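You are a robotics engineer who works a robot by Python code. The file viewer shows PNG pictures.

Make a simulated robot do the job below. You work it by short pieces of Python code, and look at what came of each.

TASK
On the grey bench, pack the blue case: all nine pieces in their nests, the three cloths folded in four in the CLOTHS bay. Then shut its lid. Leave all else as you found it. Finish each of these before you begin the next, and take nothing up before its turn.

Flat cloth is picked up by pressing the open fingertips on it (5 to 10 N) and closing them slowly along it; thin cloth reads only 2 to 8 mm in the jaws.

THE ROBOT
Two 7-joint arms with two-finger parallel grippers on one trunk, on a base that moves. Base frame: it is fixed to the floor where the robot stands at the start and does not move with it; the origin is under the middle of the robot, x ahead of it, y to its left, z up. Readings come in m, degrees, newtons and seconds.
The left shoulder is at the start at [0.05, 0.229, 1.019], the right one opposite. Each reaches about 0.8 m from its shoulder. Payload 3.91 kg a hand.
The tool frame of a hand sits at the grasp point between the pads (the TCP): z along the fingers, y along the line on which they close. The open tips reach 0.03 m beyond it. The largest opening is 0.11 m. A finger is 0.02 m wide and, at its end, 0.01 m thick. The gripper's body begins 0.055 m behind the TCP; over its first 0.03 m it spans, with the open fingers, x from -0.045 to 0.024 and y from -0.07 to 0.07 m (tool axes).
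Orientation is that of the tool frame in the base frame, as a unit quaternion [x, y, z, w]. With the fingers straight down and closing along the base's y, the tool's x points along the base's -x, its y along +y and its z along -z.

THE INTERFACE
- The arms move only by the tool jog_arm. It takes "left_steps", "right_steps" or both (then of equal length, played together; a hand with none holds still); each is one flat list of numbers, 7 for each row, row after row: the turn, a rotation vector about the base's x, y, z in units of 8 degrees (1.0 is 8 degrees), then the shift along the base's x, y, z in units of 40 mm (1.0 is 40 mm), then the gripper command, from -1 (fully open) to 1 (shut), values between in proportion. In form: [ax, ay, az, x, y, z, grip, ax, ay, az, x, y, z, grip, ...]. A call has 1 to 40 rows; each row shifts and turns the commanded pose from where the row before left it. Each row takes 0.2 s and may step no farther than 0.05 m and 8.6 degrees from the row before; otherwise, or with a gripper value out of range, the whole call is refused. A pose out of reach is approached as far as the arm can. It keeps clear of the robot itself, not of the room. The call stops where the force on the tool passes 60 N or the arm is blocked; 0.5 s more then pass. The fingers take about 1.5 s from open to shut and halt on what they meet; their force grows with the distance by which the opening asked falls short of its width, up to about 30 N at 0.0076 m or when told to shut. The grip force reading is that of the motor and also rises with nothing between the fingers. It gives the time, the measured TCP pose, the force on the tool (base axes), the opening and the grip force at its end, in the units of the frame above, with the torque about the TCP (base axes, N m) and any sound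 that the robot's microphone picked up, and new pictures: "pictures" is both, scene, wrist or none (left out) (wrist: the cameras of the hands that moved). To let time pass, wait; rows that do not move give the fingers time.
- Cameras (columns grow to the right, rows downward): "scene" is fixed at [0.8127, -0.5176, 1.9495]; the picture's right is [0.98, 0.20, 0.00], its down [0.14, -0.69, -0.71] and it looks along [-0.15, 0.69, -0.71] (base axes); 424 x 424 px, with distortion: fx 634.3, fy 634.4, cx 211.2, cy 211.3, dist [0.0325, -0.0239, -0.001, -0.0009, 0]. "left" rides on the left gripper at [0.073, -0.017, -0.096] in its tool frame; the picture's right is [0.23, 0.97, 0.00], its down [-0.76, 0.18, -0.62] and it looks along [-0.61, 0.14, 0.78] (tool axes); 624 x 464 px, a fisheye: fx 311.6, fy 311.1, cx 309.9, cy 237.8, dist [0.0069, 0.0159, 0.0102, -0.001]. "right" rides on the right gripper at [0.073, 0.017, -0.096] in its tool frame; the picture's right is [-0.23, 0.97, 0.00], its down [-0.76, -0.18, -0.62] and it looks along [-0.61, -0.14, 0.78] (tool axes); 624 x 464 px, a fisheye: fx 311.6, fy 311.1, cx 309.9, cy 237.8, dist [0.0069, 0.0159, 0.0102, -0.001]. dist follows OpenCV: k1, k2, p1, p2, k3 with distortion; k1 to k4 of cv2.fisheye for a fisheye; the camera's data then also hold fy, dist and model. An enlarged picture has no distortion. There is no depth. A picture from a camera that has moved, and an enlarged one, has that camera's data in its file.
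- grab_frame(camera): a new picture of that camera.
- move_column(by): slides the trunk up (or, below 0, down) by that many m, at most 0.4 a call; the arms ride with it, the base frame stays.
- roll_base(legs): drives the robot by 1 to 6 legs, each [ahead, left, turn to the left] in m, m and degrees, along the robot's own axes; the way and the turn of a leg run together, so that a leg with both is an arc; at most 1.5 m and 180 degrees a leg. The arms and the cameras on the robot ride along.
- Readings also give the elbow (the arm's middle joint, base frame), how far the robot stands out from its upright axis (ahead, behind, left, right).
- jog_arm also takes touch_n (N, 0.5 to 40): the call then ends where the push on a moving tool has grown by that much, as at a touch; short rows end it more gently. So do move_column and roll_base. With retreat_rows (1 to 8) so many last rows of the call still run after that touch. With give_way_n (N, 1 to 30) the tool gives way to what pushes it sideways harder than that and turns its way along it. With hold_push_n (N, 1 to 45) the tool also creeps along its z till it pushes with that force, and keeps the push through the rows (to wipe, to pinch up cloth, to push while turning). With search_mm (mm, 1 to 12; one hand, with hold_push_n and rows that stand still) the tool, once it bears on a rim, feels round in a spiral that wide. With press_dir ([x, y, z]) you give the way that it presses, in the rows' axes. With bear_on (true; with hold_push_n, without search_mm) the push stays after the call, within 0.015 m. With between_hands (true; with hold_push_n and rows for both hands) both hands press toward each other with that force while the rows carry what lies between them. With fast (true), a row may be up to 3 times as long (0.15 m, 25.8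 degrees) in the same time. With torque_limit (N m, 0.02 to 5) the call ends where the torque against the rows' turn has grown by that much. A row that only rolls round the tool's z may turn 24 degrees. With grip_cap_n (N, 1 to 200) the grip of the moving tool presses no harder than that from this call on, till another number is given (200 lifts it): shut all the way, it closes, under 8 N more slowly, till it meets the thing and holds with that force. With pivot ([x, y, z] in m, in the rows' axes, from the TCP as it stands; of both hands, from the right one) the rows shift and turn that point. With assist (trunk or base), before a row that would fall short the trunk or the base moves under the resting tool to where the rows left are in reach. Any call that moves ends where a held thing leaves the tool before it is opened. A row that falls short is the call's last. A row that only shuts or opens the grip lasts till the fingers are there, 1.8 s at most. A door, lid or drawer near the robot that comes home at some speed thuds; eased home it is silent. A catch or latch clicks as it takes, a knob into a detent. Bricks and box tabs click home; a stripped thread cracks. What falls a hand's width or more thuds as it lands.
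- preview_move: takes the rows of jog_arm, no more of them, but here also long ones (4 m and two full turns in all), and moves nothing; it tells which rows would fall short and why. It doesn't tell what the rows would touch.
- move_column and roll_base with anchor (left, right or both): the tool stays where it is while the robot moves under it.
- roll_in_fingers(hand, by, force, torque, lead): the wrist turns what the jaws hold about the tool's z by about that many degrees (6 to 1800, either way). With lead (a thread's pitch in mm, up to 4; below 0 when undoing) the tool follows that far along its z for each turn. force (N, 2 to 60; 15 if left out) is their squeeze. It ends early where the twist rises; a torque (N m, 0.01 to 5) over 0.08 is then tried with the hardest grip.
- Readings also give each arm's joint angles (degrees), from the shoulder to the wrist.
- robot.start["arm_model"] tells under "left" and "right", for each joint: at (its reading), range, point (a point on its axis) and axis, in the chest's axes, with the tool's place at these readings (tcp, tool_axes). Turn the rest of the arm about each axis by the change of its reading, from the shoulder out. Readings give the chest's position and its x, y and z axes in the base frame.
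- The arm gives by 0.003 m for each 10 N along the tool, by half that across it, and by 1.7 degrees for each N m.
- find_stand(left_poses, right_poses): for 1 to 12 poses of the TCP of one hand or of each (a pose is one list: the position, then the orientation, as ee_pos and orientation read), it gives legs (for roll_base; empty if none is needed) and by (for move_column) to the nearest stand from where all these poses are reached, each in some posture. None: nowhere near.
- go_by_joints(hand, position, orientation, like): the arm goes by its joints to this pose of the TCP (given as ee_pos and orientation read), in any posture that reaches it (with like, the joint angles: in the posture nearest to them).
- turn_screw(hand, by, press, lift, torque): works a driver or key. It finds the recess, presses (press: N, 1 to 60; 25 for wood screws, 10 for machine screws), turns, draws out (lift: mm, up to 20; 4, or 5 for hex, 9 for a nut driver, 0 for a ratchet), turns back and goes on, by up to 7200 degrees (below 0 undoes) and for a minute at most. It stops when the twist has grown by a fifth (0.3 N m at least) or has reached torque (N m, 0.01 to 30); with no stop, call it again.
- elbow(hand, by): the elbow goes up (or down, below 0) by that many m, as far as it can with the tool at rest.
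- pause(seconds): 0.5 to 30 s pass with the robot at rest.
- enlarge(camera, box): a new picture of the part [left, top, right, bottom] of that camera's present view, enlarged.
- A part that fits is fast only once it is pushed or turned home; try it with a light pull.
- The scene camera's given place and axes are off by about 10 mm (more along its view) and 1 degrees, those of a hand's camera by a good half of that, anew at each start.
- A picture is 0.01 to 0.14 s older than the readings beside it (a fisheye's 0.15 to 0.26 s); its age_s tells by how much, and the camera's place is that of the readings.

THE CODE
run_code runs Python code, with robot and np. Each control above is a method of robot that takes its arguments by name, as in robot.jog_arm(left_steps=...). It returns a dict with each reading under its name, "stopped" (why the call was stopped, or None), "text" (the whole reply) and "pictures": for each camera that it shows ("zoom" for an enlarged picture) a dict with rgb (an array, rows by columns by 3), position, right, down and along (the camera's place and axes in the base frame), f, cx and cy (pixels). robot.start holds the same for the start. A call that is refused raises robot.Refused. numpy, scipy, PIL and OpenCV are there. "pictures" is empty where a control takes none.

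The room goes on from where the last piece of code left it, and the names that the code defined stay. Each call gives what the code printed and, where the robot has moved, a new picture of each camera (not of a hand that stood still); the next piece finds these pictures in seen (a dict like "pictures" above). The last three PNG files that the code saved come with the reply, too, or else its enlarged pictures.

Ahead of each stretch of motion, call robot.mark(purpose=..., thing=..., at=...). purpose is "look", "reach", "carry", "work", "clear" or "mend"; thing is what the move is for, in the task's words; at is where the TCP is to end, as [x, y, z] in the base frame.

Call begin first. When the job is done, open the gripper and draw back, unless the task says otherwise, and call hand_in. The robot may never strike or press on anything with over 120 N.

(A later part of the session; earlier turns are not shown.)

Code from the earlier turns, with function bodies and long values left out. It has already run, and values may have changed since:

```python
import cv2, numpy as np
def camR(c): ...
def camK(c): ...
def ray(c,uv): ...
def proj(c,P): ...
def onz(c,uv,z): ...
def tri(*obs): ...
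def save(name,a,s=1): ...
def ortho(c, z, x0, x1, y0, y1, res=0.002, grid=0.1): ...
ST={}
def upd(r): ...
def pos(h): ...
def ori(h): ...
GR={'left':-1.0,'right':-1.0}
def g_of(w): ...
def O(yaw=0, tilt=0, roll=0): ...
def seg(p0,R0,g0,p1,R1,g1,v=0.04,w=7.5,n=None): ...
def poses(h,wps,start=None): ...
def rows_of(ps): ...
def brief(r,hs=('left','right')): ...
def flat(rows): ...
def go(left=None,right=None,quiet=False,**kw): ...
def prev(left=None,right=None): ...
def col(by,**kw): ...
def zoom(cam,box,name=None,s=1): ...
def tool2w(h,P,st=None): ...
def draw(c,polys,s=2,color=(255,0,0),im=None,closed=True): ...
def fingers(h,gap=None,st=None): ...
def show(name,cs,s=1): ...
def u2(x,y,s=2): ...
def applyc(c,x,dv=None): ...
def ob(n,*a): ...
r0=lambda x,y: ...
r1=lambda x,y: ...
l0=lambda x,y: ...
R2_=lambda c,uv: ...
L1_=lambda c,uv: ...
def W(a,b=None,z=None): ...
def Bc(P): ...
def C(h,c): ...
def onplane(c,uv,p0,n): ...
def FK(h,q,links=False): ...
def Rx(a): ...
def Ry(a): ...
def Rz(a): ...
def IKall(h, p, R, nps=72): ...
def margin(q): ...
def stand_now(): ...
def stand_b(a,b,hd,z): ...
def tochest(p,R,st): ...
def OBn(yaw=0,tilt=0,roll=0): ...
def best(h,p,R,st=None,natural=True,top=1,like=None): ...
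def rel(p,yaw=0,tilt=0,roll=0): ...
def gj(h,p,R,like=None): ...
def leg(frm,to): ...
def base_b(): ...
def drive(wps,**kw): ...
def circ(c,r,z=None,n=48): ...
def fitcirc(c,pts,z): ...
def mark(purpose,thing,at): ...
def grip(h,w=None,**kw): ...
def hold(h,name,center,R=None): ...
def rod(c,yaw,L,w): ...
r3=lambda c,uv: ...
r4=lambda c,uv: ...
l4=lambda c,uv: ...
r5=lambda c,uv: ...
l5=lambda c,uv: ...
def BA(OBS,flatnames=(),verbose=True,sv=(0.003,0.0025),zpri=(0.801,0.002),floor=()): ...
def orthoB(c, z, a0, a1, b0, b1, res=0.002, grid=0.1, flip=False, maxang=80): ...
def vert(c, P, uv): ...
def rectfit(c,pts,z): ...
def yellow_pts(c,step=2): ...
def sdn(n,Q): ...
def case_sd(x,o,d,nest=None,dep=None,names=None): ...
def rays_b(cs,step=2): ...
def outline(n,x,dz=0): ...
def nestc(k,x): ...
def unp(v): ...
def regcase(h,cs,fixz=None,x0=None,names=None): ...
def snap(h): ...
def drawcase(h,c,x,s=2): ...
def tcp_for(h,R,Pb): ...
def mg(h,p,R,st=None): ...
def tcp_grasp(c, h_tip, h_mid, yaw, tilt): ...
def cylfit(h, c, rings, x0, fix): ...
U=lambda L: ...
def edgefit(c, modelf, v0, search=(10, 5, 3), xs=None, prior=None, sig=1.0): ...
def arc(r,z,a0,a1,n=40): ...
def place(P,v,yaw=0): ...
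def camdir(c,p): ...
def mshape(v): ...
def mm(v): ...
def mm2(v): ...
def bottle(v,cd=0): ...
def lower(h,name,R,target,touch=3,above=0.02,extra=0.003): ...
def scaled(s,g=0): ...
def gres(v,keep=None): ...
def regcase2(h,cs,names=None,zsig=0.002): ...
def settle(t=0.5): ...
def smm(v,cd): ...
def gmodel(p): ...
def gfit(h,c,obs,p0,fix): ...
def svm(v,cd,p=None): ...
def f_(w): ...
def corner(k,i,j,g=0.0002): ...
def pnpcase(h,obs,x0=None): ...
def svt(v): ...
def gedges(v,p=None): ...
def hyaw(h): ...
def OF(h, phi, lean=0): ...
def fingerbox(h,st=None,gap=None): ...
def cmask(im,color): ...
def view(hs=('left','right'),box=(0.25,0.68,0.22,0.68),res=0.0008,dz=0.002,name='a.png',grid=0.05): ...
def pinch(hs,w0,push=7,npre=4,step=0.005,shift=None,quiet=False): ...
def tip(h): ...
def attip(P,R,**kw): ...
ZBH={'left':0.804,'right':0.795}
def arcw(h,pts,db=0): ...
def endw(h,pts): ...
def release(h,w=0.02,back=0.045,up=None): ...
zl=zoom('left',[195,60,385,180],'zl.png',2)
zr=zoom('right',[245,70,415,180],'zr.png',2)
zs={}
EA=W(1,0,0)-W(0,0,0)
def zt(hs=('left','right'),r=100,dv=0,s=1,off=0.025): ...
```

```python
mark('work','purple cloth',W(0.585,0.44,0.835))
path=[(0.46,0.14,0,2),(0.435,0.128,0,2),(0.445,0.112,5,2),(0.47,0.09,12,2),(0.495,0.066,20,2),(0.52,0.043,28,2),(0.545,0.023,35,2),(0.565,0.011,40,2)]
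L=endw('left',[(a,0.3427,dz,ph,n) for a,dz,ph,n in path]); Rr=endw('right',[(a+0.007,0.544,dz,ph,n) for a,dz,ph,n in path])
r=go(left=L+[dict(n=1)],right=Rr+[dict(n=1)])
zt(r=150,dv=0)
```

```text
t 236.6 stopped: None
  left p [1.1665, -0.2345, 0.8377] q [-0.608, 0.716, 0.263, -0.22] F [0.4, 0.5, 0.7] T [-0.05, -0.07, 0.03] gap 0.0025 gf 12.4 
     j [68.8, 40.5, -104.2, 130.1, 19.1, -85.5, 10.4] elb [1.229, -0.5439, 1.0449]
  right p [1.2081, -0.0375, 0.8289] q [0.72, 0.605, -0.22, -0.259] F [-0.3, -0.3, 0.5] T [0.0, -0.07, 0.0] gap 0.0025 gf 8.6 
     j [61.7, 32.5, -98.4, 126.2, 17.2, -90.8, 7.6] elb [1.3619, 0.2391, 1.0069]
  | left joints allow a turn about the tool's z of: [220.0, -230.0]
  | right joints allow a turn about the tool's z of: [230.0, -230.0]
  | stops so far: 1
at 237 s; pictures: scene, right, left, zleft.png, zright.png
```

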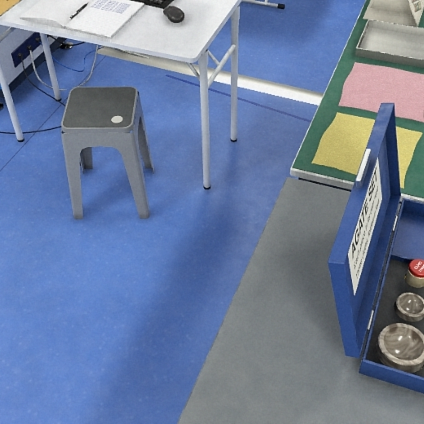

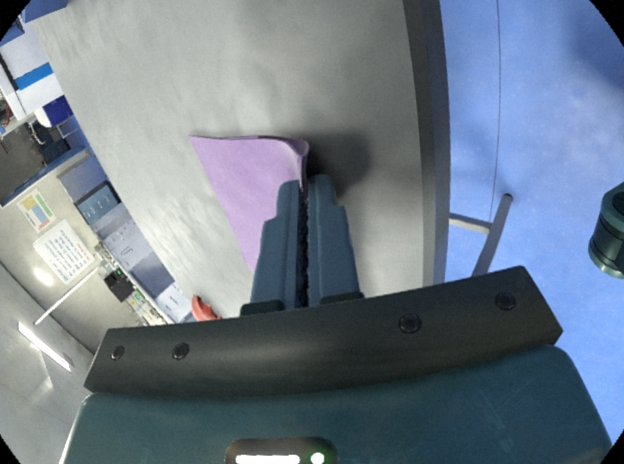

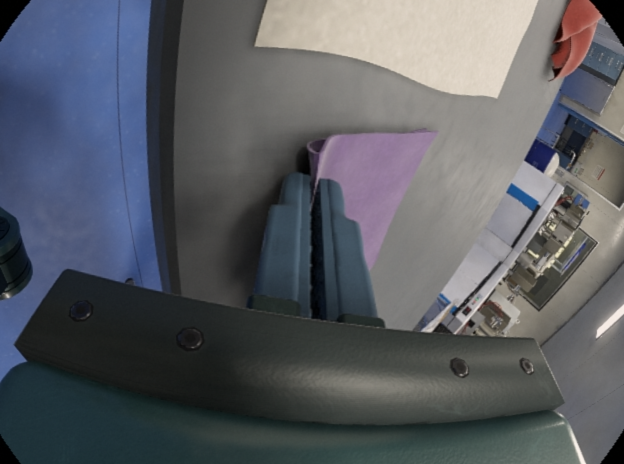

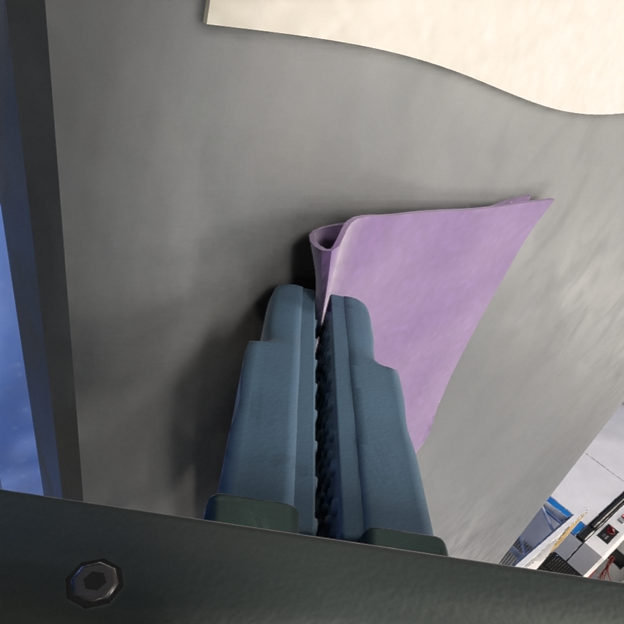

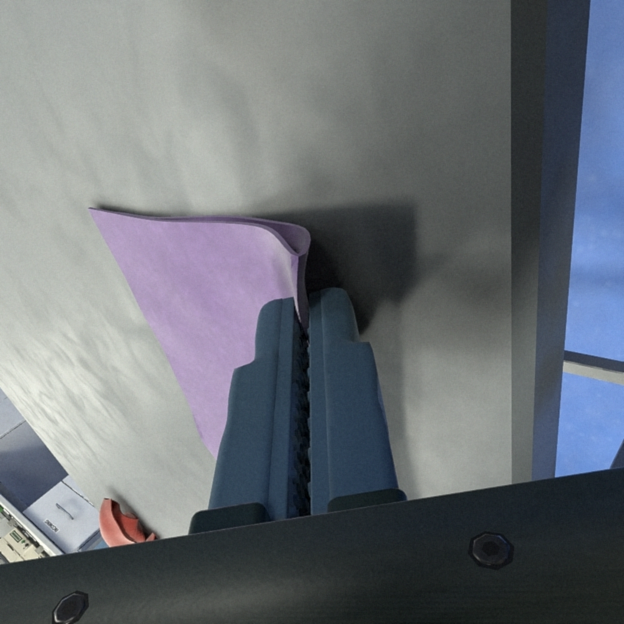

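```python
print(mg('right',(0.52,0.445,0.83),OBn(180)),mg('right',(0.52,0.445,0.93),OBn(180)))
mark('clear','purple cloth',W(0.55,0.44,0.93))
L=release('left',0.02,0.04)+[attip([0.56,0.24,ZBH['left']+0.14],OF('left',10,5),w=0.04)]
Rr=release('right',0.02,0.04)+[attip([0.56,0.50,ZBH['right']+0.10],OBn(235,5,-10),w=0.04),attip([0.525,0.447,ZBH['right']+0.08],OBn(180,0,0),wv=8.3),dict(n=2)]
r=go(left=L,right=Rr)
cs=view()
```

```text
32 33
t 241.0 stopped: None
  left p [1.13, -0.3346, 0.9732] q [-0.642, 0.761, 0.094, -0.025] F [0.4, 0.1, 0.8] T [-0.03, 0.03, 0.02] gap 0.0405 gf 0.0 
     j [90.0, 61.6, -85.7, 121.6, 85.8, -84.5, -29.2] elb [1.279, -0.6311, 1.1401]
  right p [1.1254, -0.1205, 0.9046] q [0.996, -0.084, 0.004, -0.002] F [0.3, -0.1, -0.1] T [0.02, 0.04, 0.01] gap 0.0405 gf 0.0 
     j [72.1, 8.7, -74.6, 84.1, 71.0, -100.6, 70.8] elb [1.2838, 0.1291, 1.0479]
  | left joints allow a turn about the tool's z of: [140.0, -200.0]
  | right joints allow a turn about the tool's z of: [110.0, -240.0]
  | stops so far: 1
at 241 s; pictures: scene, right, left, a.png
```

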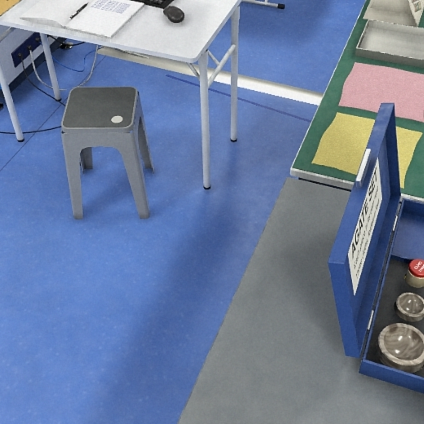

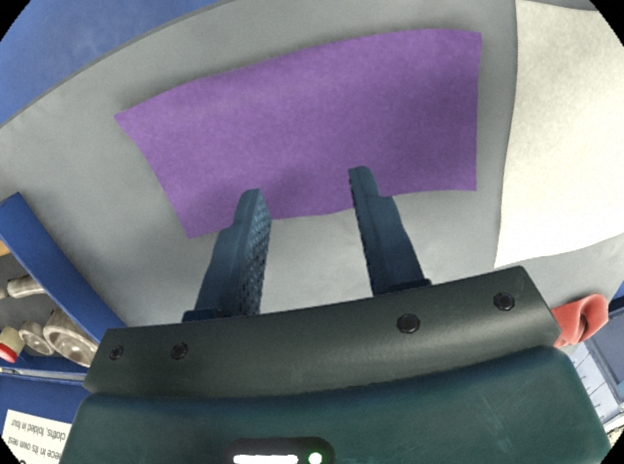

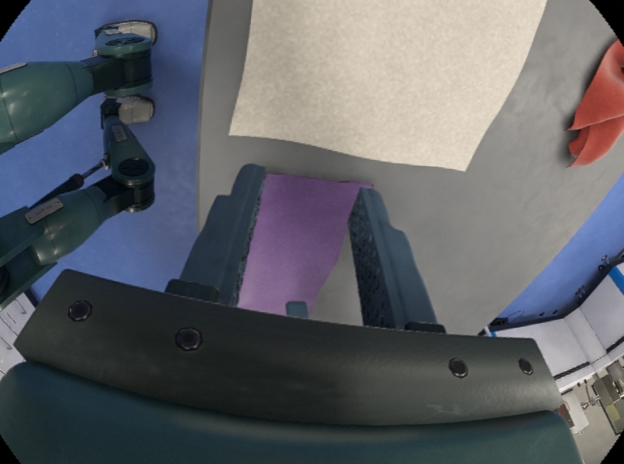

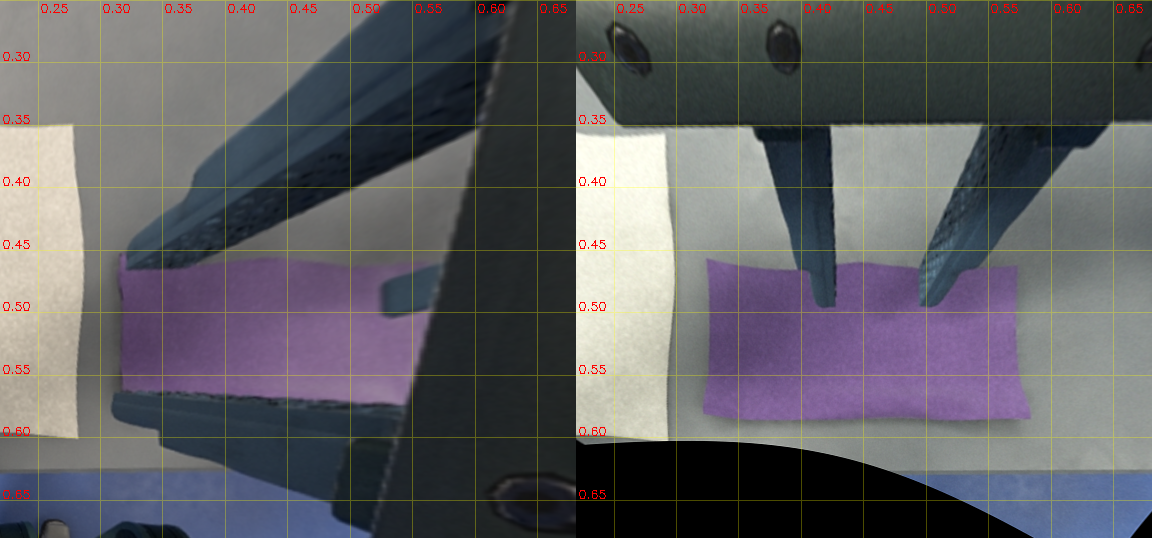

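```python
mark('reach','purple cloth',W(0.524,0.449,0.828))
r=go(right=[attip([0.524,0.449,ZBH['right']+0.025],OBn(180),v=0.03),attip([0.524,0.449,ZBH['right']+0.009],OBn(180),n=2)],quiet=True)
r=pinch(('right',),0.04,push=8,npre=3)
print(tip('right'))
zt(('right',),r=150)
```

```text
t 249.8 stopped: None
  right p [1.1253, -0.12, 0.8278] q [0.996, -0.085, -0.005, 0.003] F [-0.4, -1.0, 9.5] T [0.0, -0.04, 0.0] gap 0.0025 gf 8.8 
     j [64.9, 9.0, -78.4, 81.2, 64.0, -92.4, 68.5] elb [1.2982, 0.128, 1.0109]
  | right joints allow a turn about the tool's z of: [130.0, -240.0]
  | stops so far: 1
[0.524  0.448  0.7978]
at 250 s; pictures: scene, right, zright.png
```

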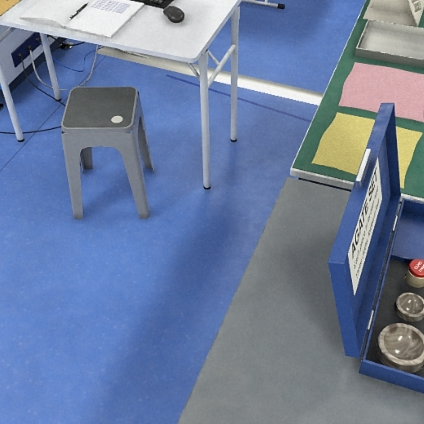

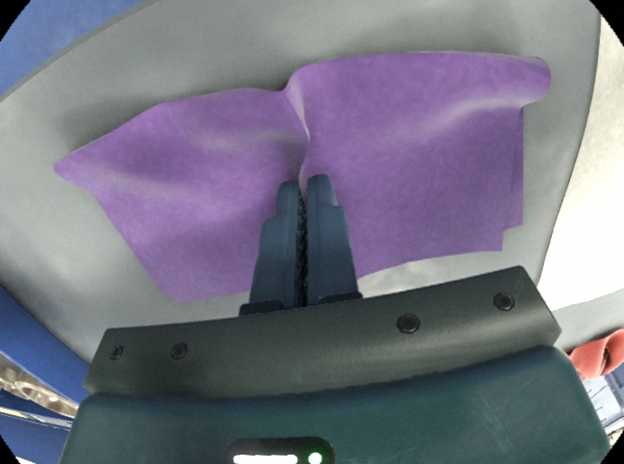

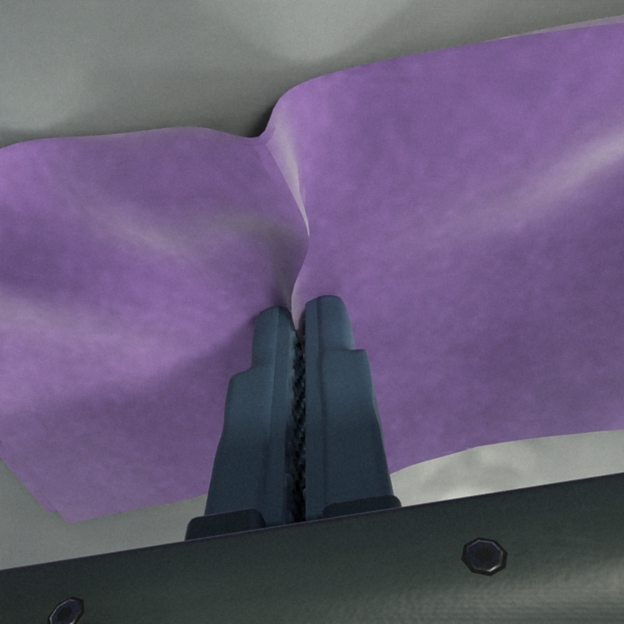

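```python
cs=view(res=0.0007,box=(0.38,0.66,0.26,0.64))
zoom('right',[40,90,240,310],'zl.png',1);zoom('right',[400,30,600,270],'zr.png',1)
print(ST['right_finger_gap'])
```

```text
0.0025
at 250 s; pictures: a.png, zl.png, zr.png
```

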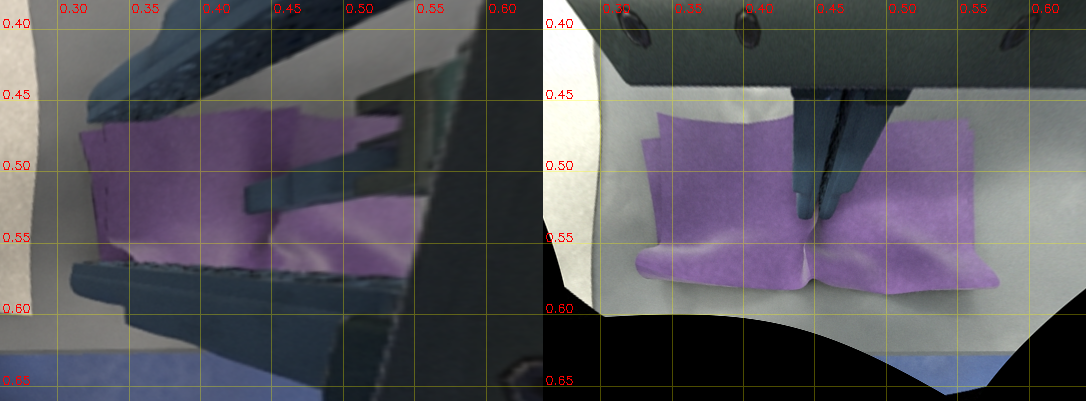

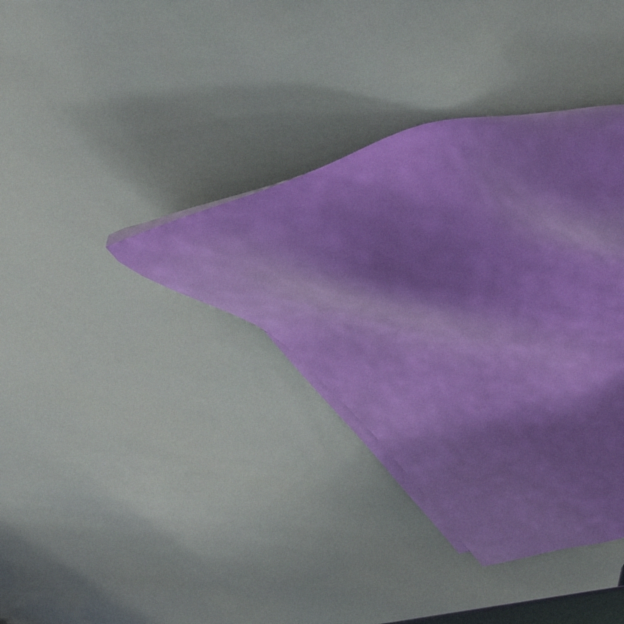

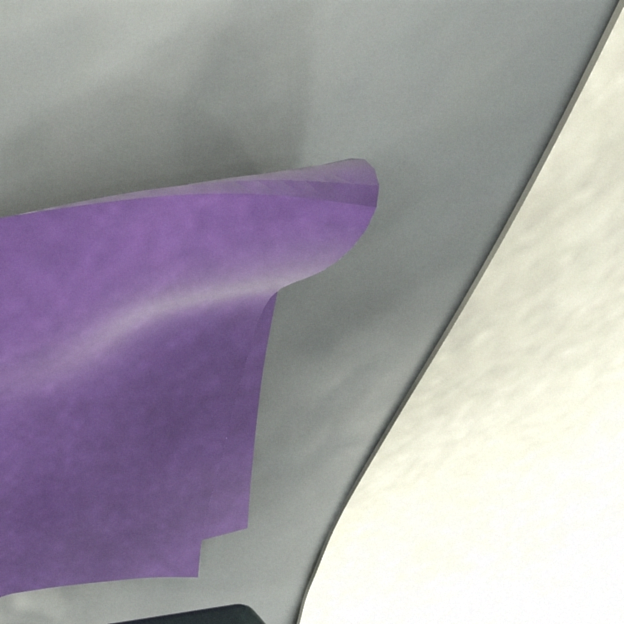

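```python
mark('carry','purple cloth',W(0.524,0.449,0.88))
r=go(right=[attip([0.524,0.449,ZBH['right']+0.055],OBn(180),v=0.015),dict(n=1)])
zt(('right',),r=170)
pl=snap('left'); zoom('left',[200,150,400,350],'zl.png',1)
```

```text
t 251.0 stopped: None
  right p [1.1255, -0.1179, 0.8757] q [0.996, -0.085, 0.001, -0.003] F [0.5, -0.4, -0.5] T [0.05, 0.07, 0.0] gap 0.0025 gf 8.6 
     j [68.6, 9.0, -75.2, 83.6, 67.5, -98.6, 69.7] elb [1.2899, 0.13, 1.03]
  | right joints allow a turn about the tool's z of: [110.0, -240.0]
  | stops so far: 1
at 251 s; pictures: scene, right, zright.png, zl.png
```

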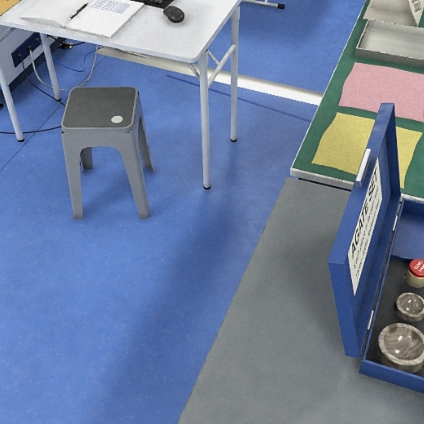

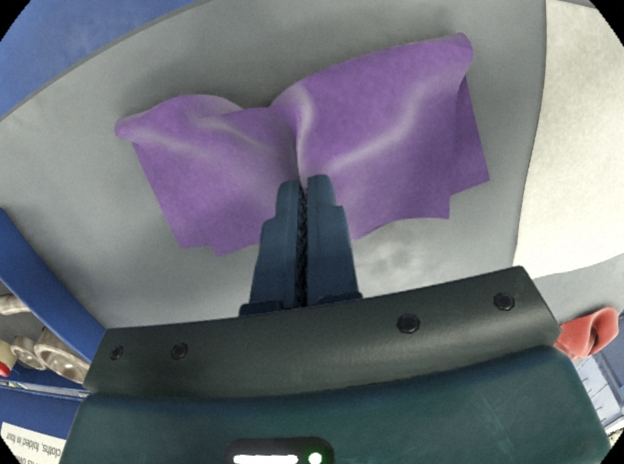

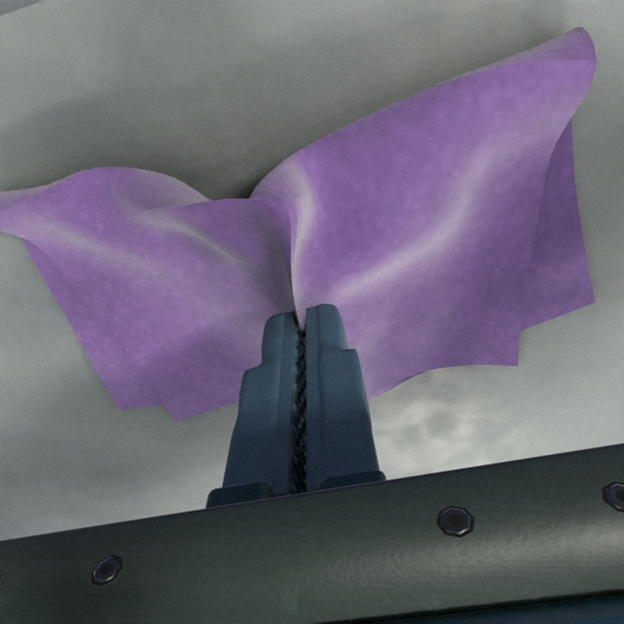

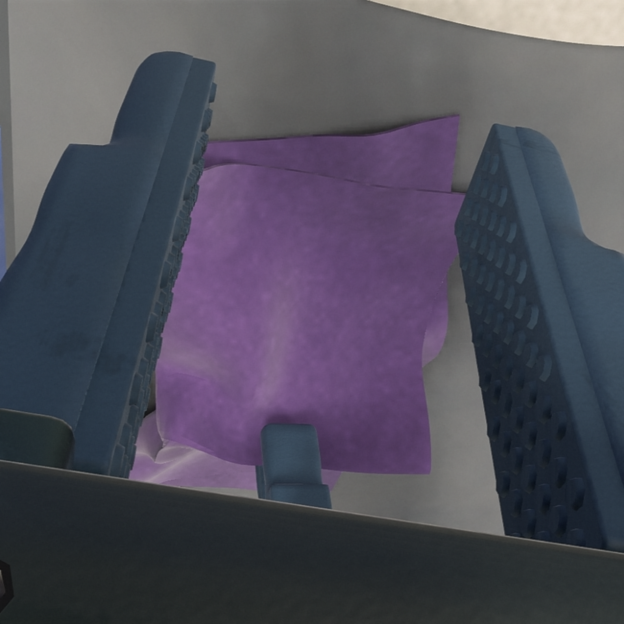

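```python
mark('mend','purple cloth',W(0.524,0.449,0.828))
r=go(right=[attip([0.524,0.449,ZBH['right']+0.006],OBn(180),v=0.015)],quiet=True)
ws=[0,0,0.012,0.02,0.028,0.036,0.044,0.05]
rows=[[0,0,0,0,0,0,g_of(w)] for w in ws]
r=upd(robot.jog_arm(right_steps=flat(rows),hold_push_n=4));GR['right']=g_of(0.05);brief(r,('right',))
r=go(right=[attip([0.524,0.449,ZBH['right']+0.02],OBn(180),n=2),dict(w=0.08,n=2),dict(n=1)])
cs=view(res=0.0007,box=(0.38,0.66,0.26,0.64))
```

```text
t 255.2 stopped: None
  right p [1.1252, -0.12, 0.8282] q [0.996, -0.088, 0.0, -0.002] F [0.5, -0.3, 4.1] T [0.13, 0.05, -0.01] gap 0.0496 gf 0.0 
     j [64.4, 8.4, -77.5, 80.4, 63.6, -93.7, 68.3] elb [1.2979, 0.1251, 1.009]
  | right joints allow a turn about the tool's z of: [130.0, -240.0]
  | stops so far: 1
t 256.7 stopped: None
  right p [1.125, -0.1183, 0.843] q [0.996, -0.084, 0.002, 0.002] F [0.1, -0.1, -0.2] T [0.01, 0.02, 0.01] gap 0.0796 gf 0.0 
     j [65.4, 8.9, -76.3, 81.7, 64.8, -95.2, 68.0] elb [1.2971, 0.1281, 1.0141]
  | right joints allow a turn about the tool's z of: [120.0, -240.0]
  | stops so far: 1
at 257 s; pictures: scene, right, a.png
```

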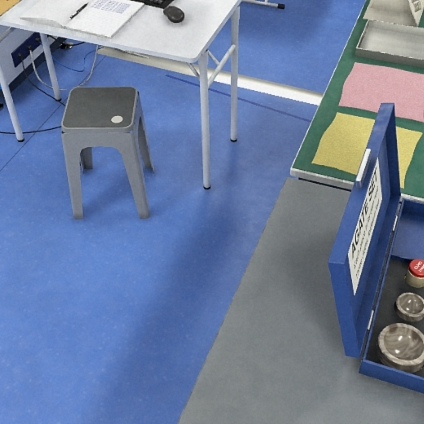

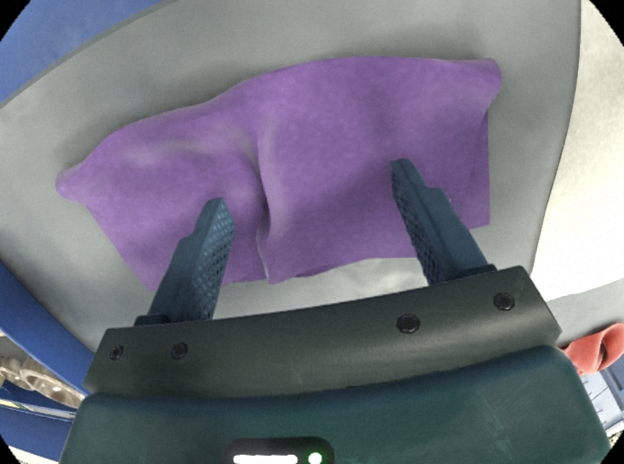

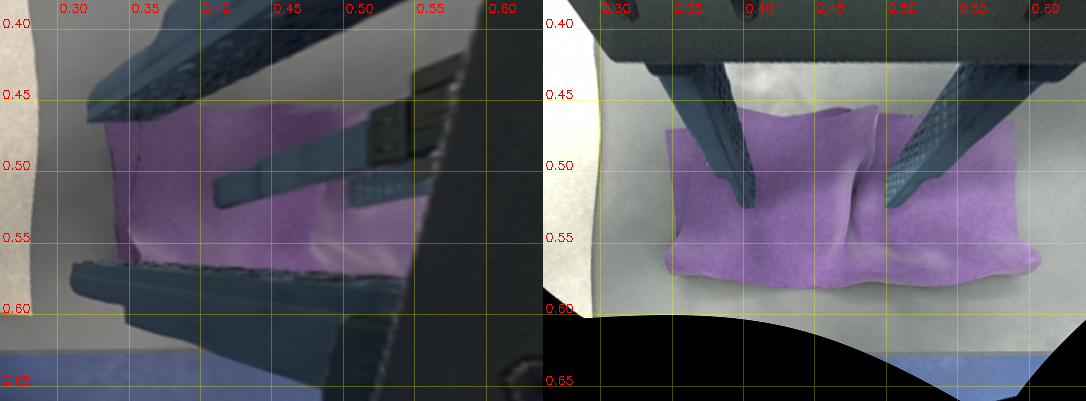

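```python
zoom('right',[180,130,380,310],'zr.png',1);zoom('right',[40,80,240,300],'zl.png',1);zoom('left',[220,160,380,330],'a.png',1)
```

```text
at 257 s; pictures: zr.png, zl.png, a.png
```

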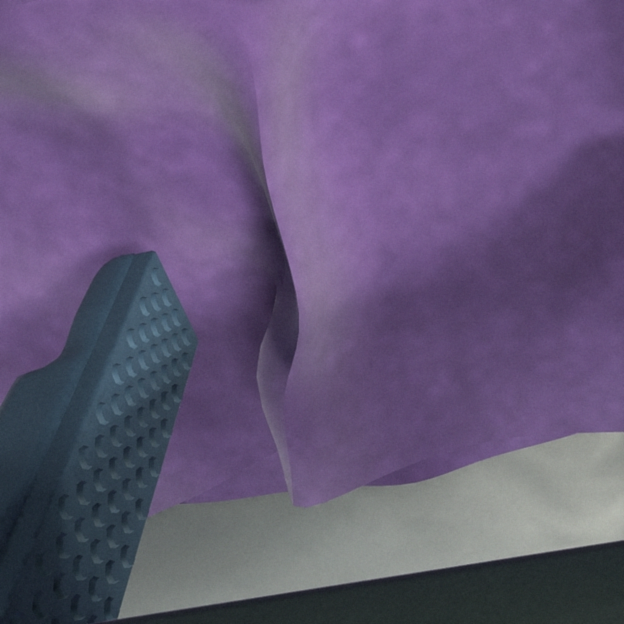

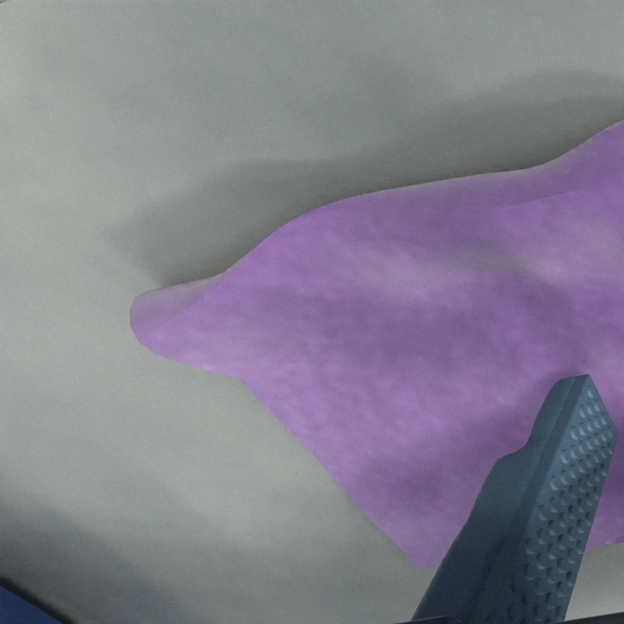

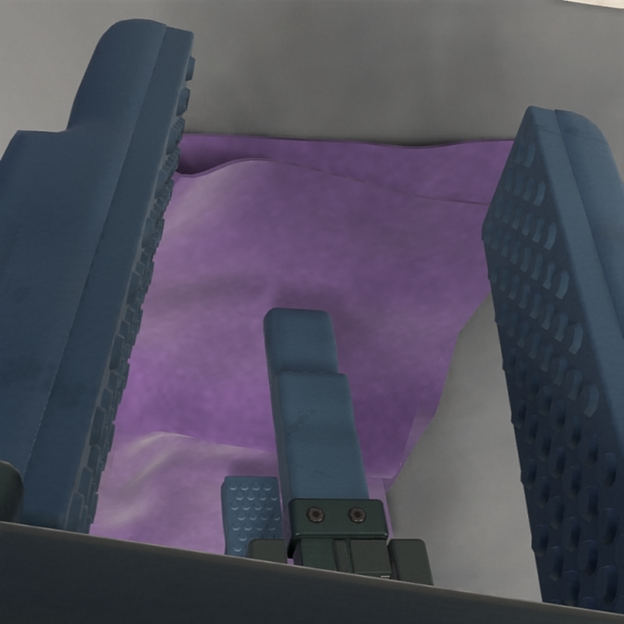

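```python
mark('mend','purple cloth',W(0.534,0.470,0.828))
r=go(right=[attip([0.534,0.470,ZBH['right']+0.02],OBn(180),w=0.09,n=2),attip([0.534,0.470,ZBH['right']+0.009],OBn(180),n=1)],quiet=True)
r=pinch(('right',),0.09,push=8,npre=3,step=0.006)
print(tip('right'))
cs=view(res=0.0007,box=(0.38,0.66,0.26,0.64))
zoom('left',[220,160,380,330],'zl.png',1)
```

```text
t 268.3 stopped: None
  right p [1.1386, -0.1008, 0.8279] q [0.996, -0.085, -0.003, 0.0] F [-0.4, 0.5, 9.5] T [0.05, -0.07, 0.01] gap 0.0042 gf 6.7 
     j [62.9, 12.9, -76.6, 86.5, 62.9, -94.5, 68.9] elb [1.3079, 0.1467, 1.003]
  | right joints allow a turn about the tool's z of: [120.0, -240.0]
  | stops so far: 1
[0.5339 0.4693 0.7979]
at 268 s; pictures: scene, right, a.png, zl.png
```

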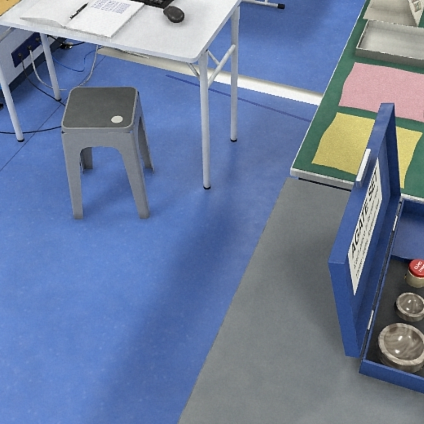

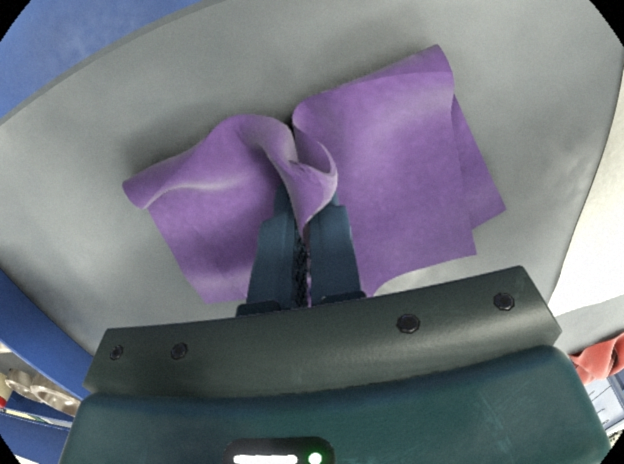

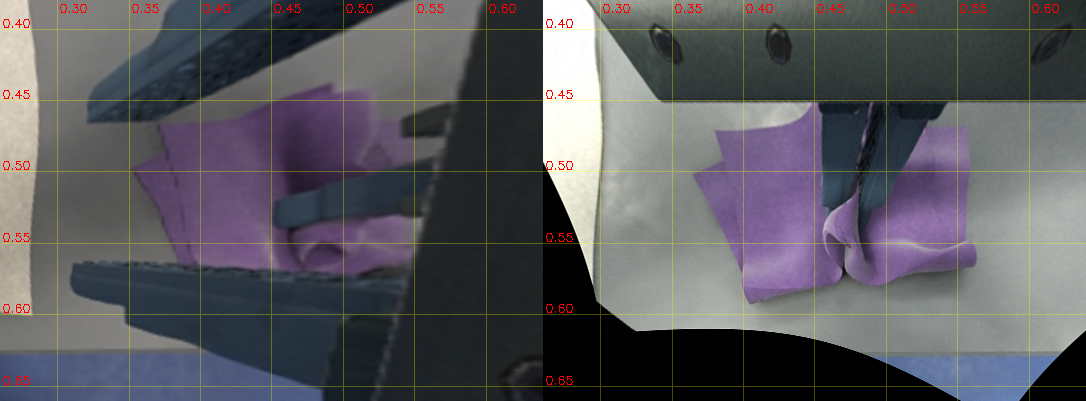

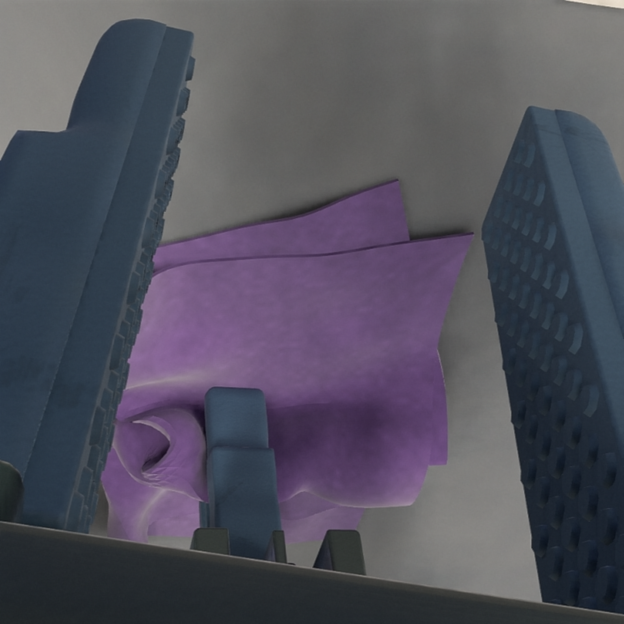

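```python
mark('carry','purple cloth',W(0.534,0.47,0.96))
r=go(right=[attip([0.534,0.470,ZBH['right']+0.13],OBn(180),v=0.02),dict(n=2)])
zt(('right',),r=130)
pl=snap('left'); zoom('left',[200,150,400,350],'zl.png',1)
```

```text
t 270.2 stopped: None
  right p [1.139, -0.0999, 0.9514] q [0.996, -0.086, 0.002, -0.001] F [0.2, 0.0, -0.5] T [0.01, 0.03, 0.0] gap 0.0042 gf 6.0 
     j [78.5, 13.6, -74.9, 90.7, 78.9, -102.4, 74.1] elb [1.2841, 0.1561, 1.082]
  | right joints allow a turn about the tool's z of: [100.0, -240.0]
  | stops so far: 1
at 271 s; pictures: scene, right, zright.png, zl.png
```

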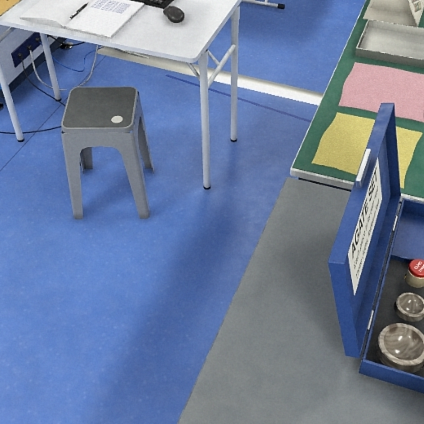

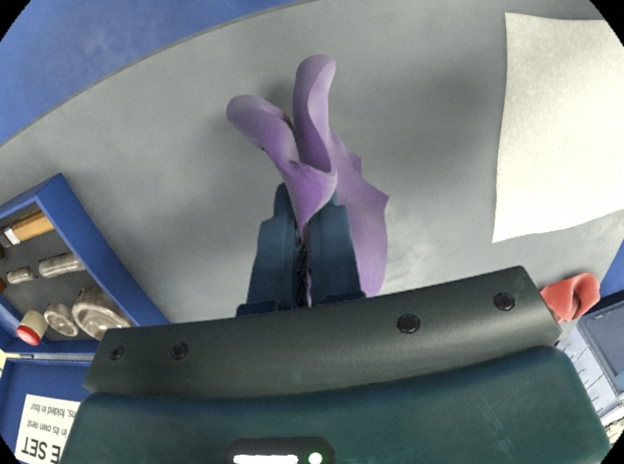

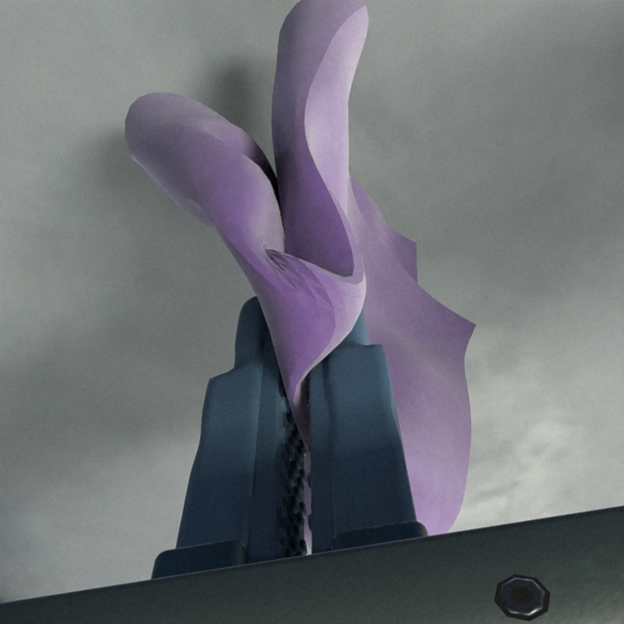

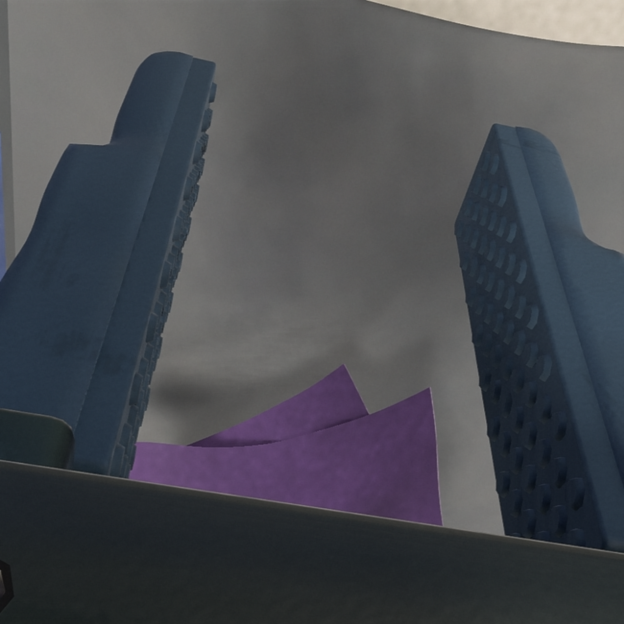

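```python
mark('look','purple cloth',W(0.58,0.25,0.97))
r=go(left=[attip([0.58,0.27,0.95],OBn(100,40,0),w=0.04),dict(n=2)])
pl=snap('left'); uv=proj(C('left',pl),W(np.array([[0.51,0.47,0.895]])))[0]; print(uv)
zl=zoom('left',[uv[0]-90,uv[1]-90,uv[0]+90,uv[1]+90],'zl.png',1)
```

```text
t 272.3 stopped: None
  left p [1.1496, -0.3248, 0.9735] q [0.665, -0.663, -0.243, -0.244] F [-0.2, 0.4, 0.7] T [-0.08, -0.1, 0.03] gap 0.0405 gf 0.0 
     j [76.8, 76.0, -79.1, 119.3, 113.2, -58.7, -44.2] elb [1.3451, -0.676, 1.12]
  | left joints allow a turn about the tool's z of: [130.0, -220.0]
  | stops so far: 1
[314.4218 213.6856]
at 272 s; pictures: scene, left, zl.png
```

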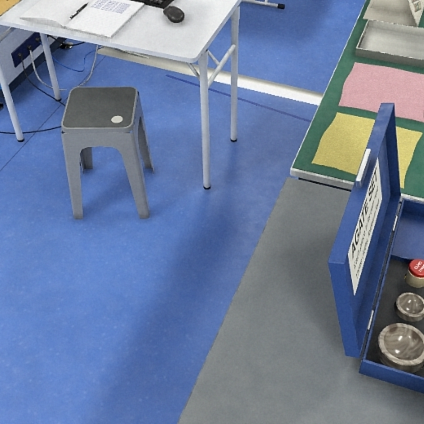

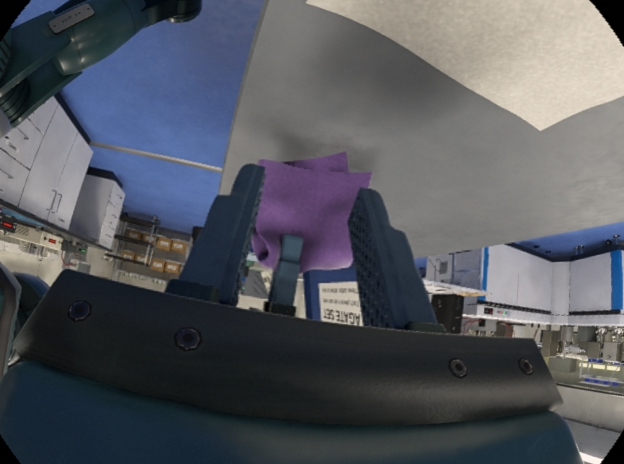

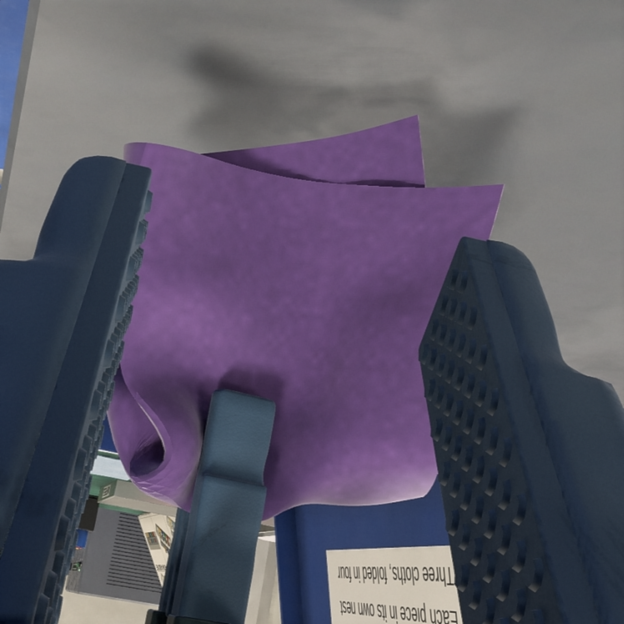

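```python
ZF=0.806
lay=[(0.35,0.125,5),(0.355,0.10,10),(0.372,0.078,16),(0.40,0.053,22),(0.43,0.03,27),(0.455,0.013,30)]
for aa,bb in [(0.98,0.7),(0.98,0.8),(0.98,0.88),(0.93,0.7),(0.93,0.8)]:
    st=stand_b(aa,bb,180,1.14)
    print(aa,bb,[mg('right',Bc(attip([a,1.146,ZF+dz],OF('right',ph))['p']),OF('right',ph),st) for a,dz,ph in [(0.42,0.2,5)]+lay])
print(ST['stands out'],base_b())
```

```text
0.98 0.7 [29, 20, 37, 47, 56, 56, 50]
0.98 0.8 [31, 36, 42, 48, 52, 46, 39]
0.98 0.88 [32, 37, 42, 46, 49, 42, 36]
0.93 0.7 [26, 36, 41, 47, 54, 45, 39]
0.93 0.8 [29, 36, 40, 47, 44, 34, 29]
[0.49, 0.3, 0.59, 0.34] [  0.9798   0.46   179.5   ]
at 272 s; pictures: none, as the robot has not moved
```

```python
mark('carry','purple cloth',W(0.42,1.146,1.03))
r=go(right=[attip([0.51,0.58,0.995],OBn(215,0,0),v=0.035),attip([0.43,0.866,1.0],OF('right',5),v=0.04)],quiet=True)
r=drive([(0.98,0.74,180)])
settle(0.5); print(tip('right'))
pr=snap('right')
show('a.png',[orthoB(C('right',pr),0.845,0.2,0.65,0.9,1.35,0.001,0.05,True),orthoB(C('right',pr),0.806,0.2,0.65,0.9,1.35,0.001,0.05,True)])
```

```text
legs [[0.001, -0.28, 0.5]]
t 278.5 stopped: None
  | stops so far: 1
base(bench) [  0.9806   0.7415 179.9   ] [0.6, 0.3, 0.59, 0.53] [1.6266, 0.0939, 1.1369]
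[0.4262 1.1425 0.9998]
at 280 s; pictures: scene, right, left, a.png
```

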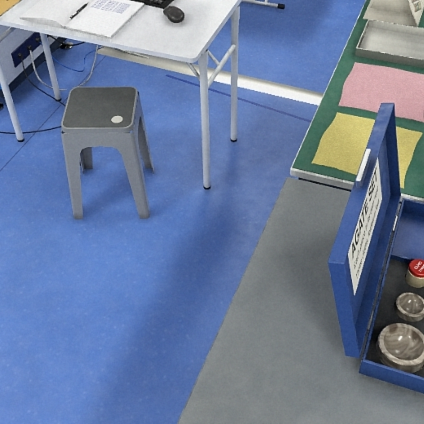

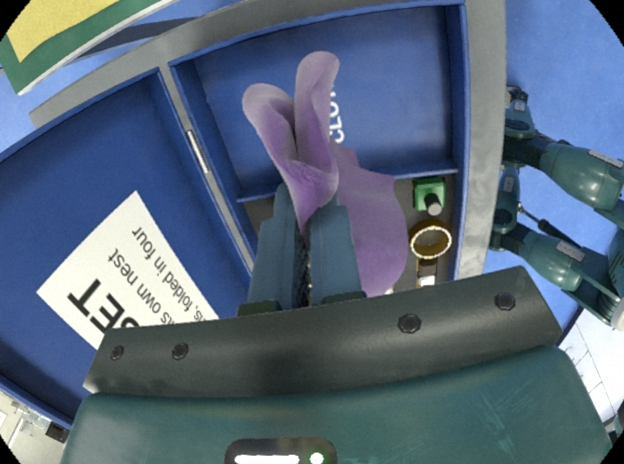

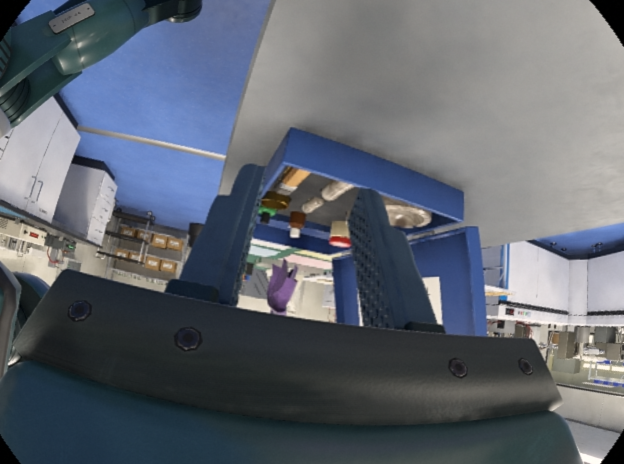

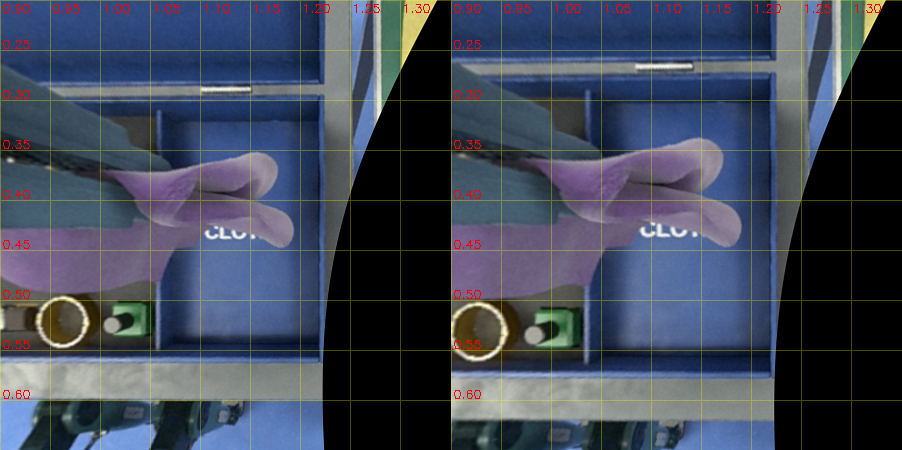

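```python
zl=zoom('left',[245,240,325,320],'zl.png',1)
c=C('left',zl)
pr=snap('right'); zr=zoom('right',[220,30,440,300],'zr.png',1)
```

```text
at 280 s; pictures: zl.png, zr.png
```

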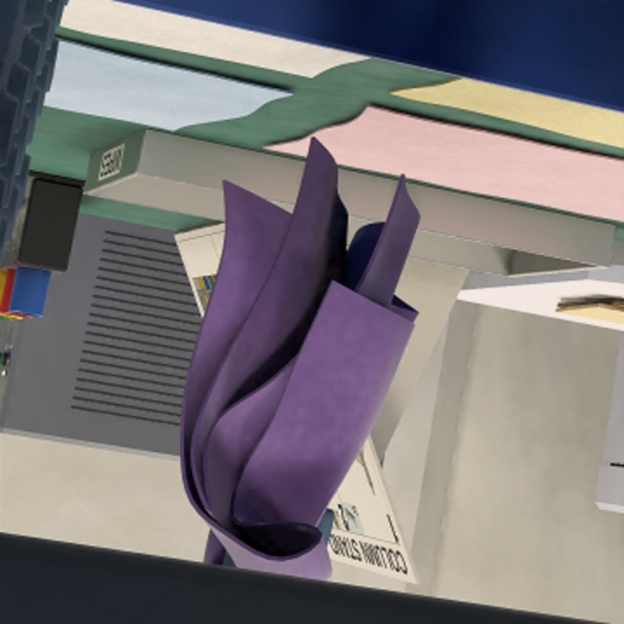

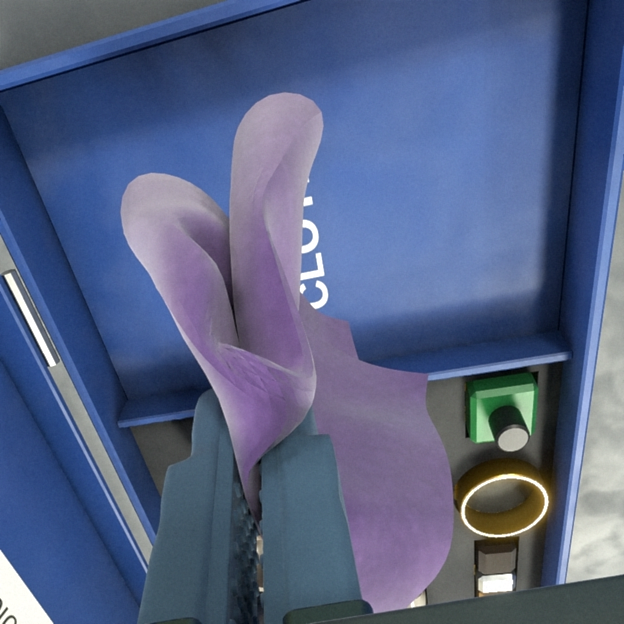

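```python
def layw(h,path,b,zf): return [attip([a,b,zf+dz],OF(h,ph),n=n) for a,dz,ph,n in path]
mark('carry','purple cloth',W(0.48,1.146,0.846))
path=[(0.37,0.16,4,2),(0.348,0.135,4,1),(0.348,0.118,6,1),(0.37,0.096,12,2),(0.395,0.073,18,2),(0.42,0.05,23,2),(0.445,0.03,27,2),(0.466,0.016,30,2)]
r=go(right=layw('right',path,1.147,ZF)+[dict(n=1)])
zt(('right',),r=170)
```

```text
t 282.7 stopped: None
  right p [1.2018, 0.5754, 0.8482] q [0.738, 0.623, -0.168, -0.197] F [-0.2, 0.1, 0.0] T [-0.02, -0.04, 0.01] gap 0.0042 gf 5.6 
     j [61.1, 74.8, -78.5, 102.1, 61.4, -49.9, -53.7] elb [1.5769, 0.6319, 1.0909]
  | right joints allow a turn about the tool's z of: [230.0, -120.0]
  | stops so far: 1
at 283 s; pictures: scene, right, zright.png
```

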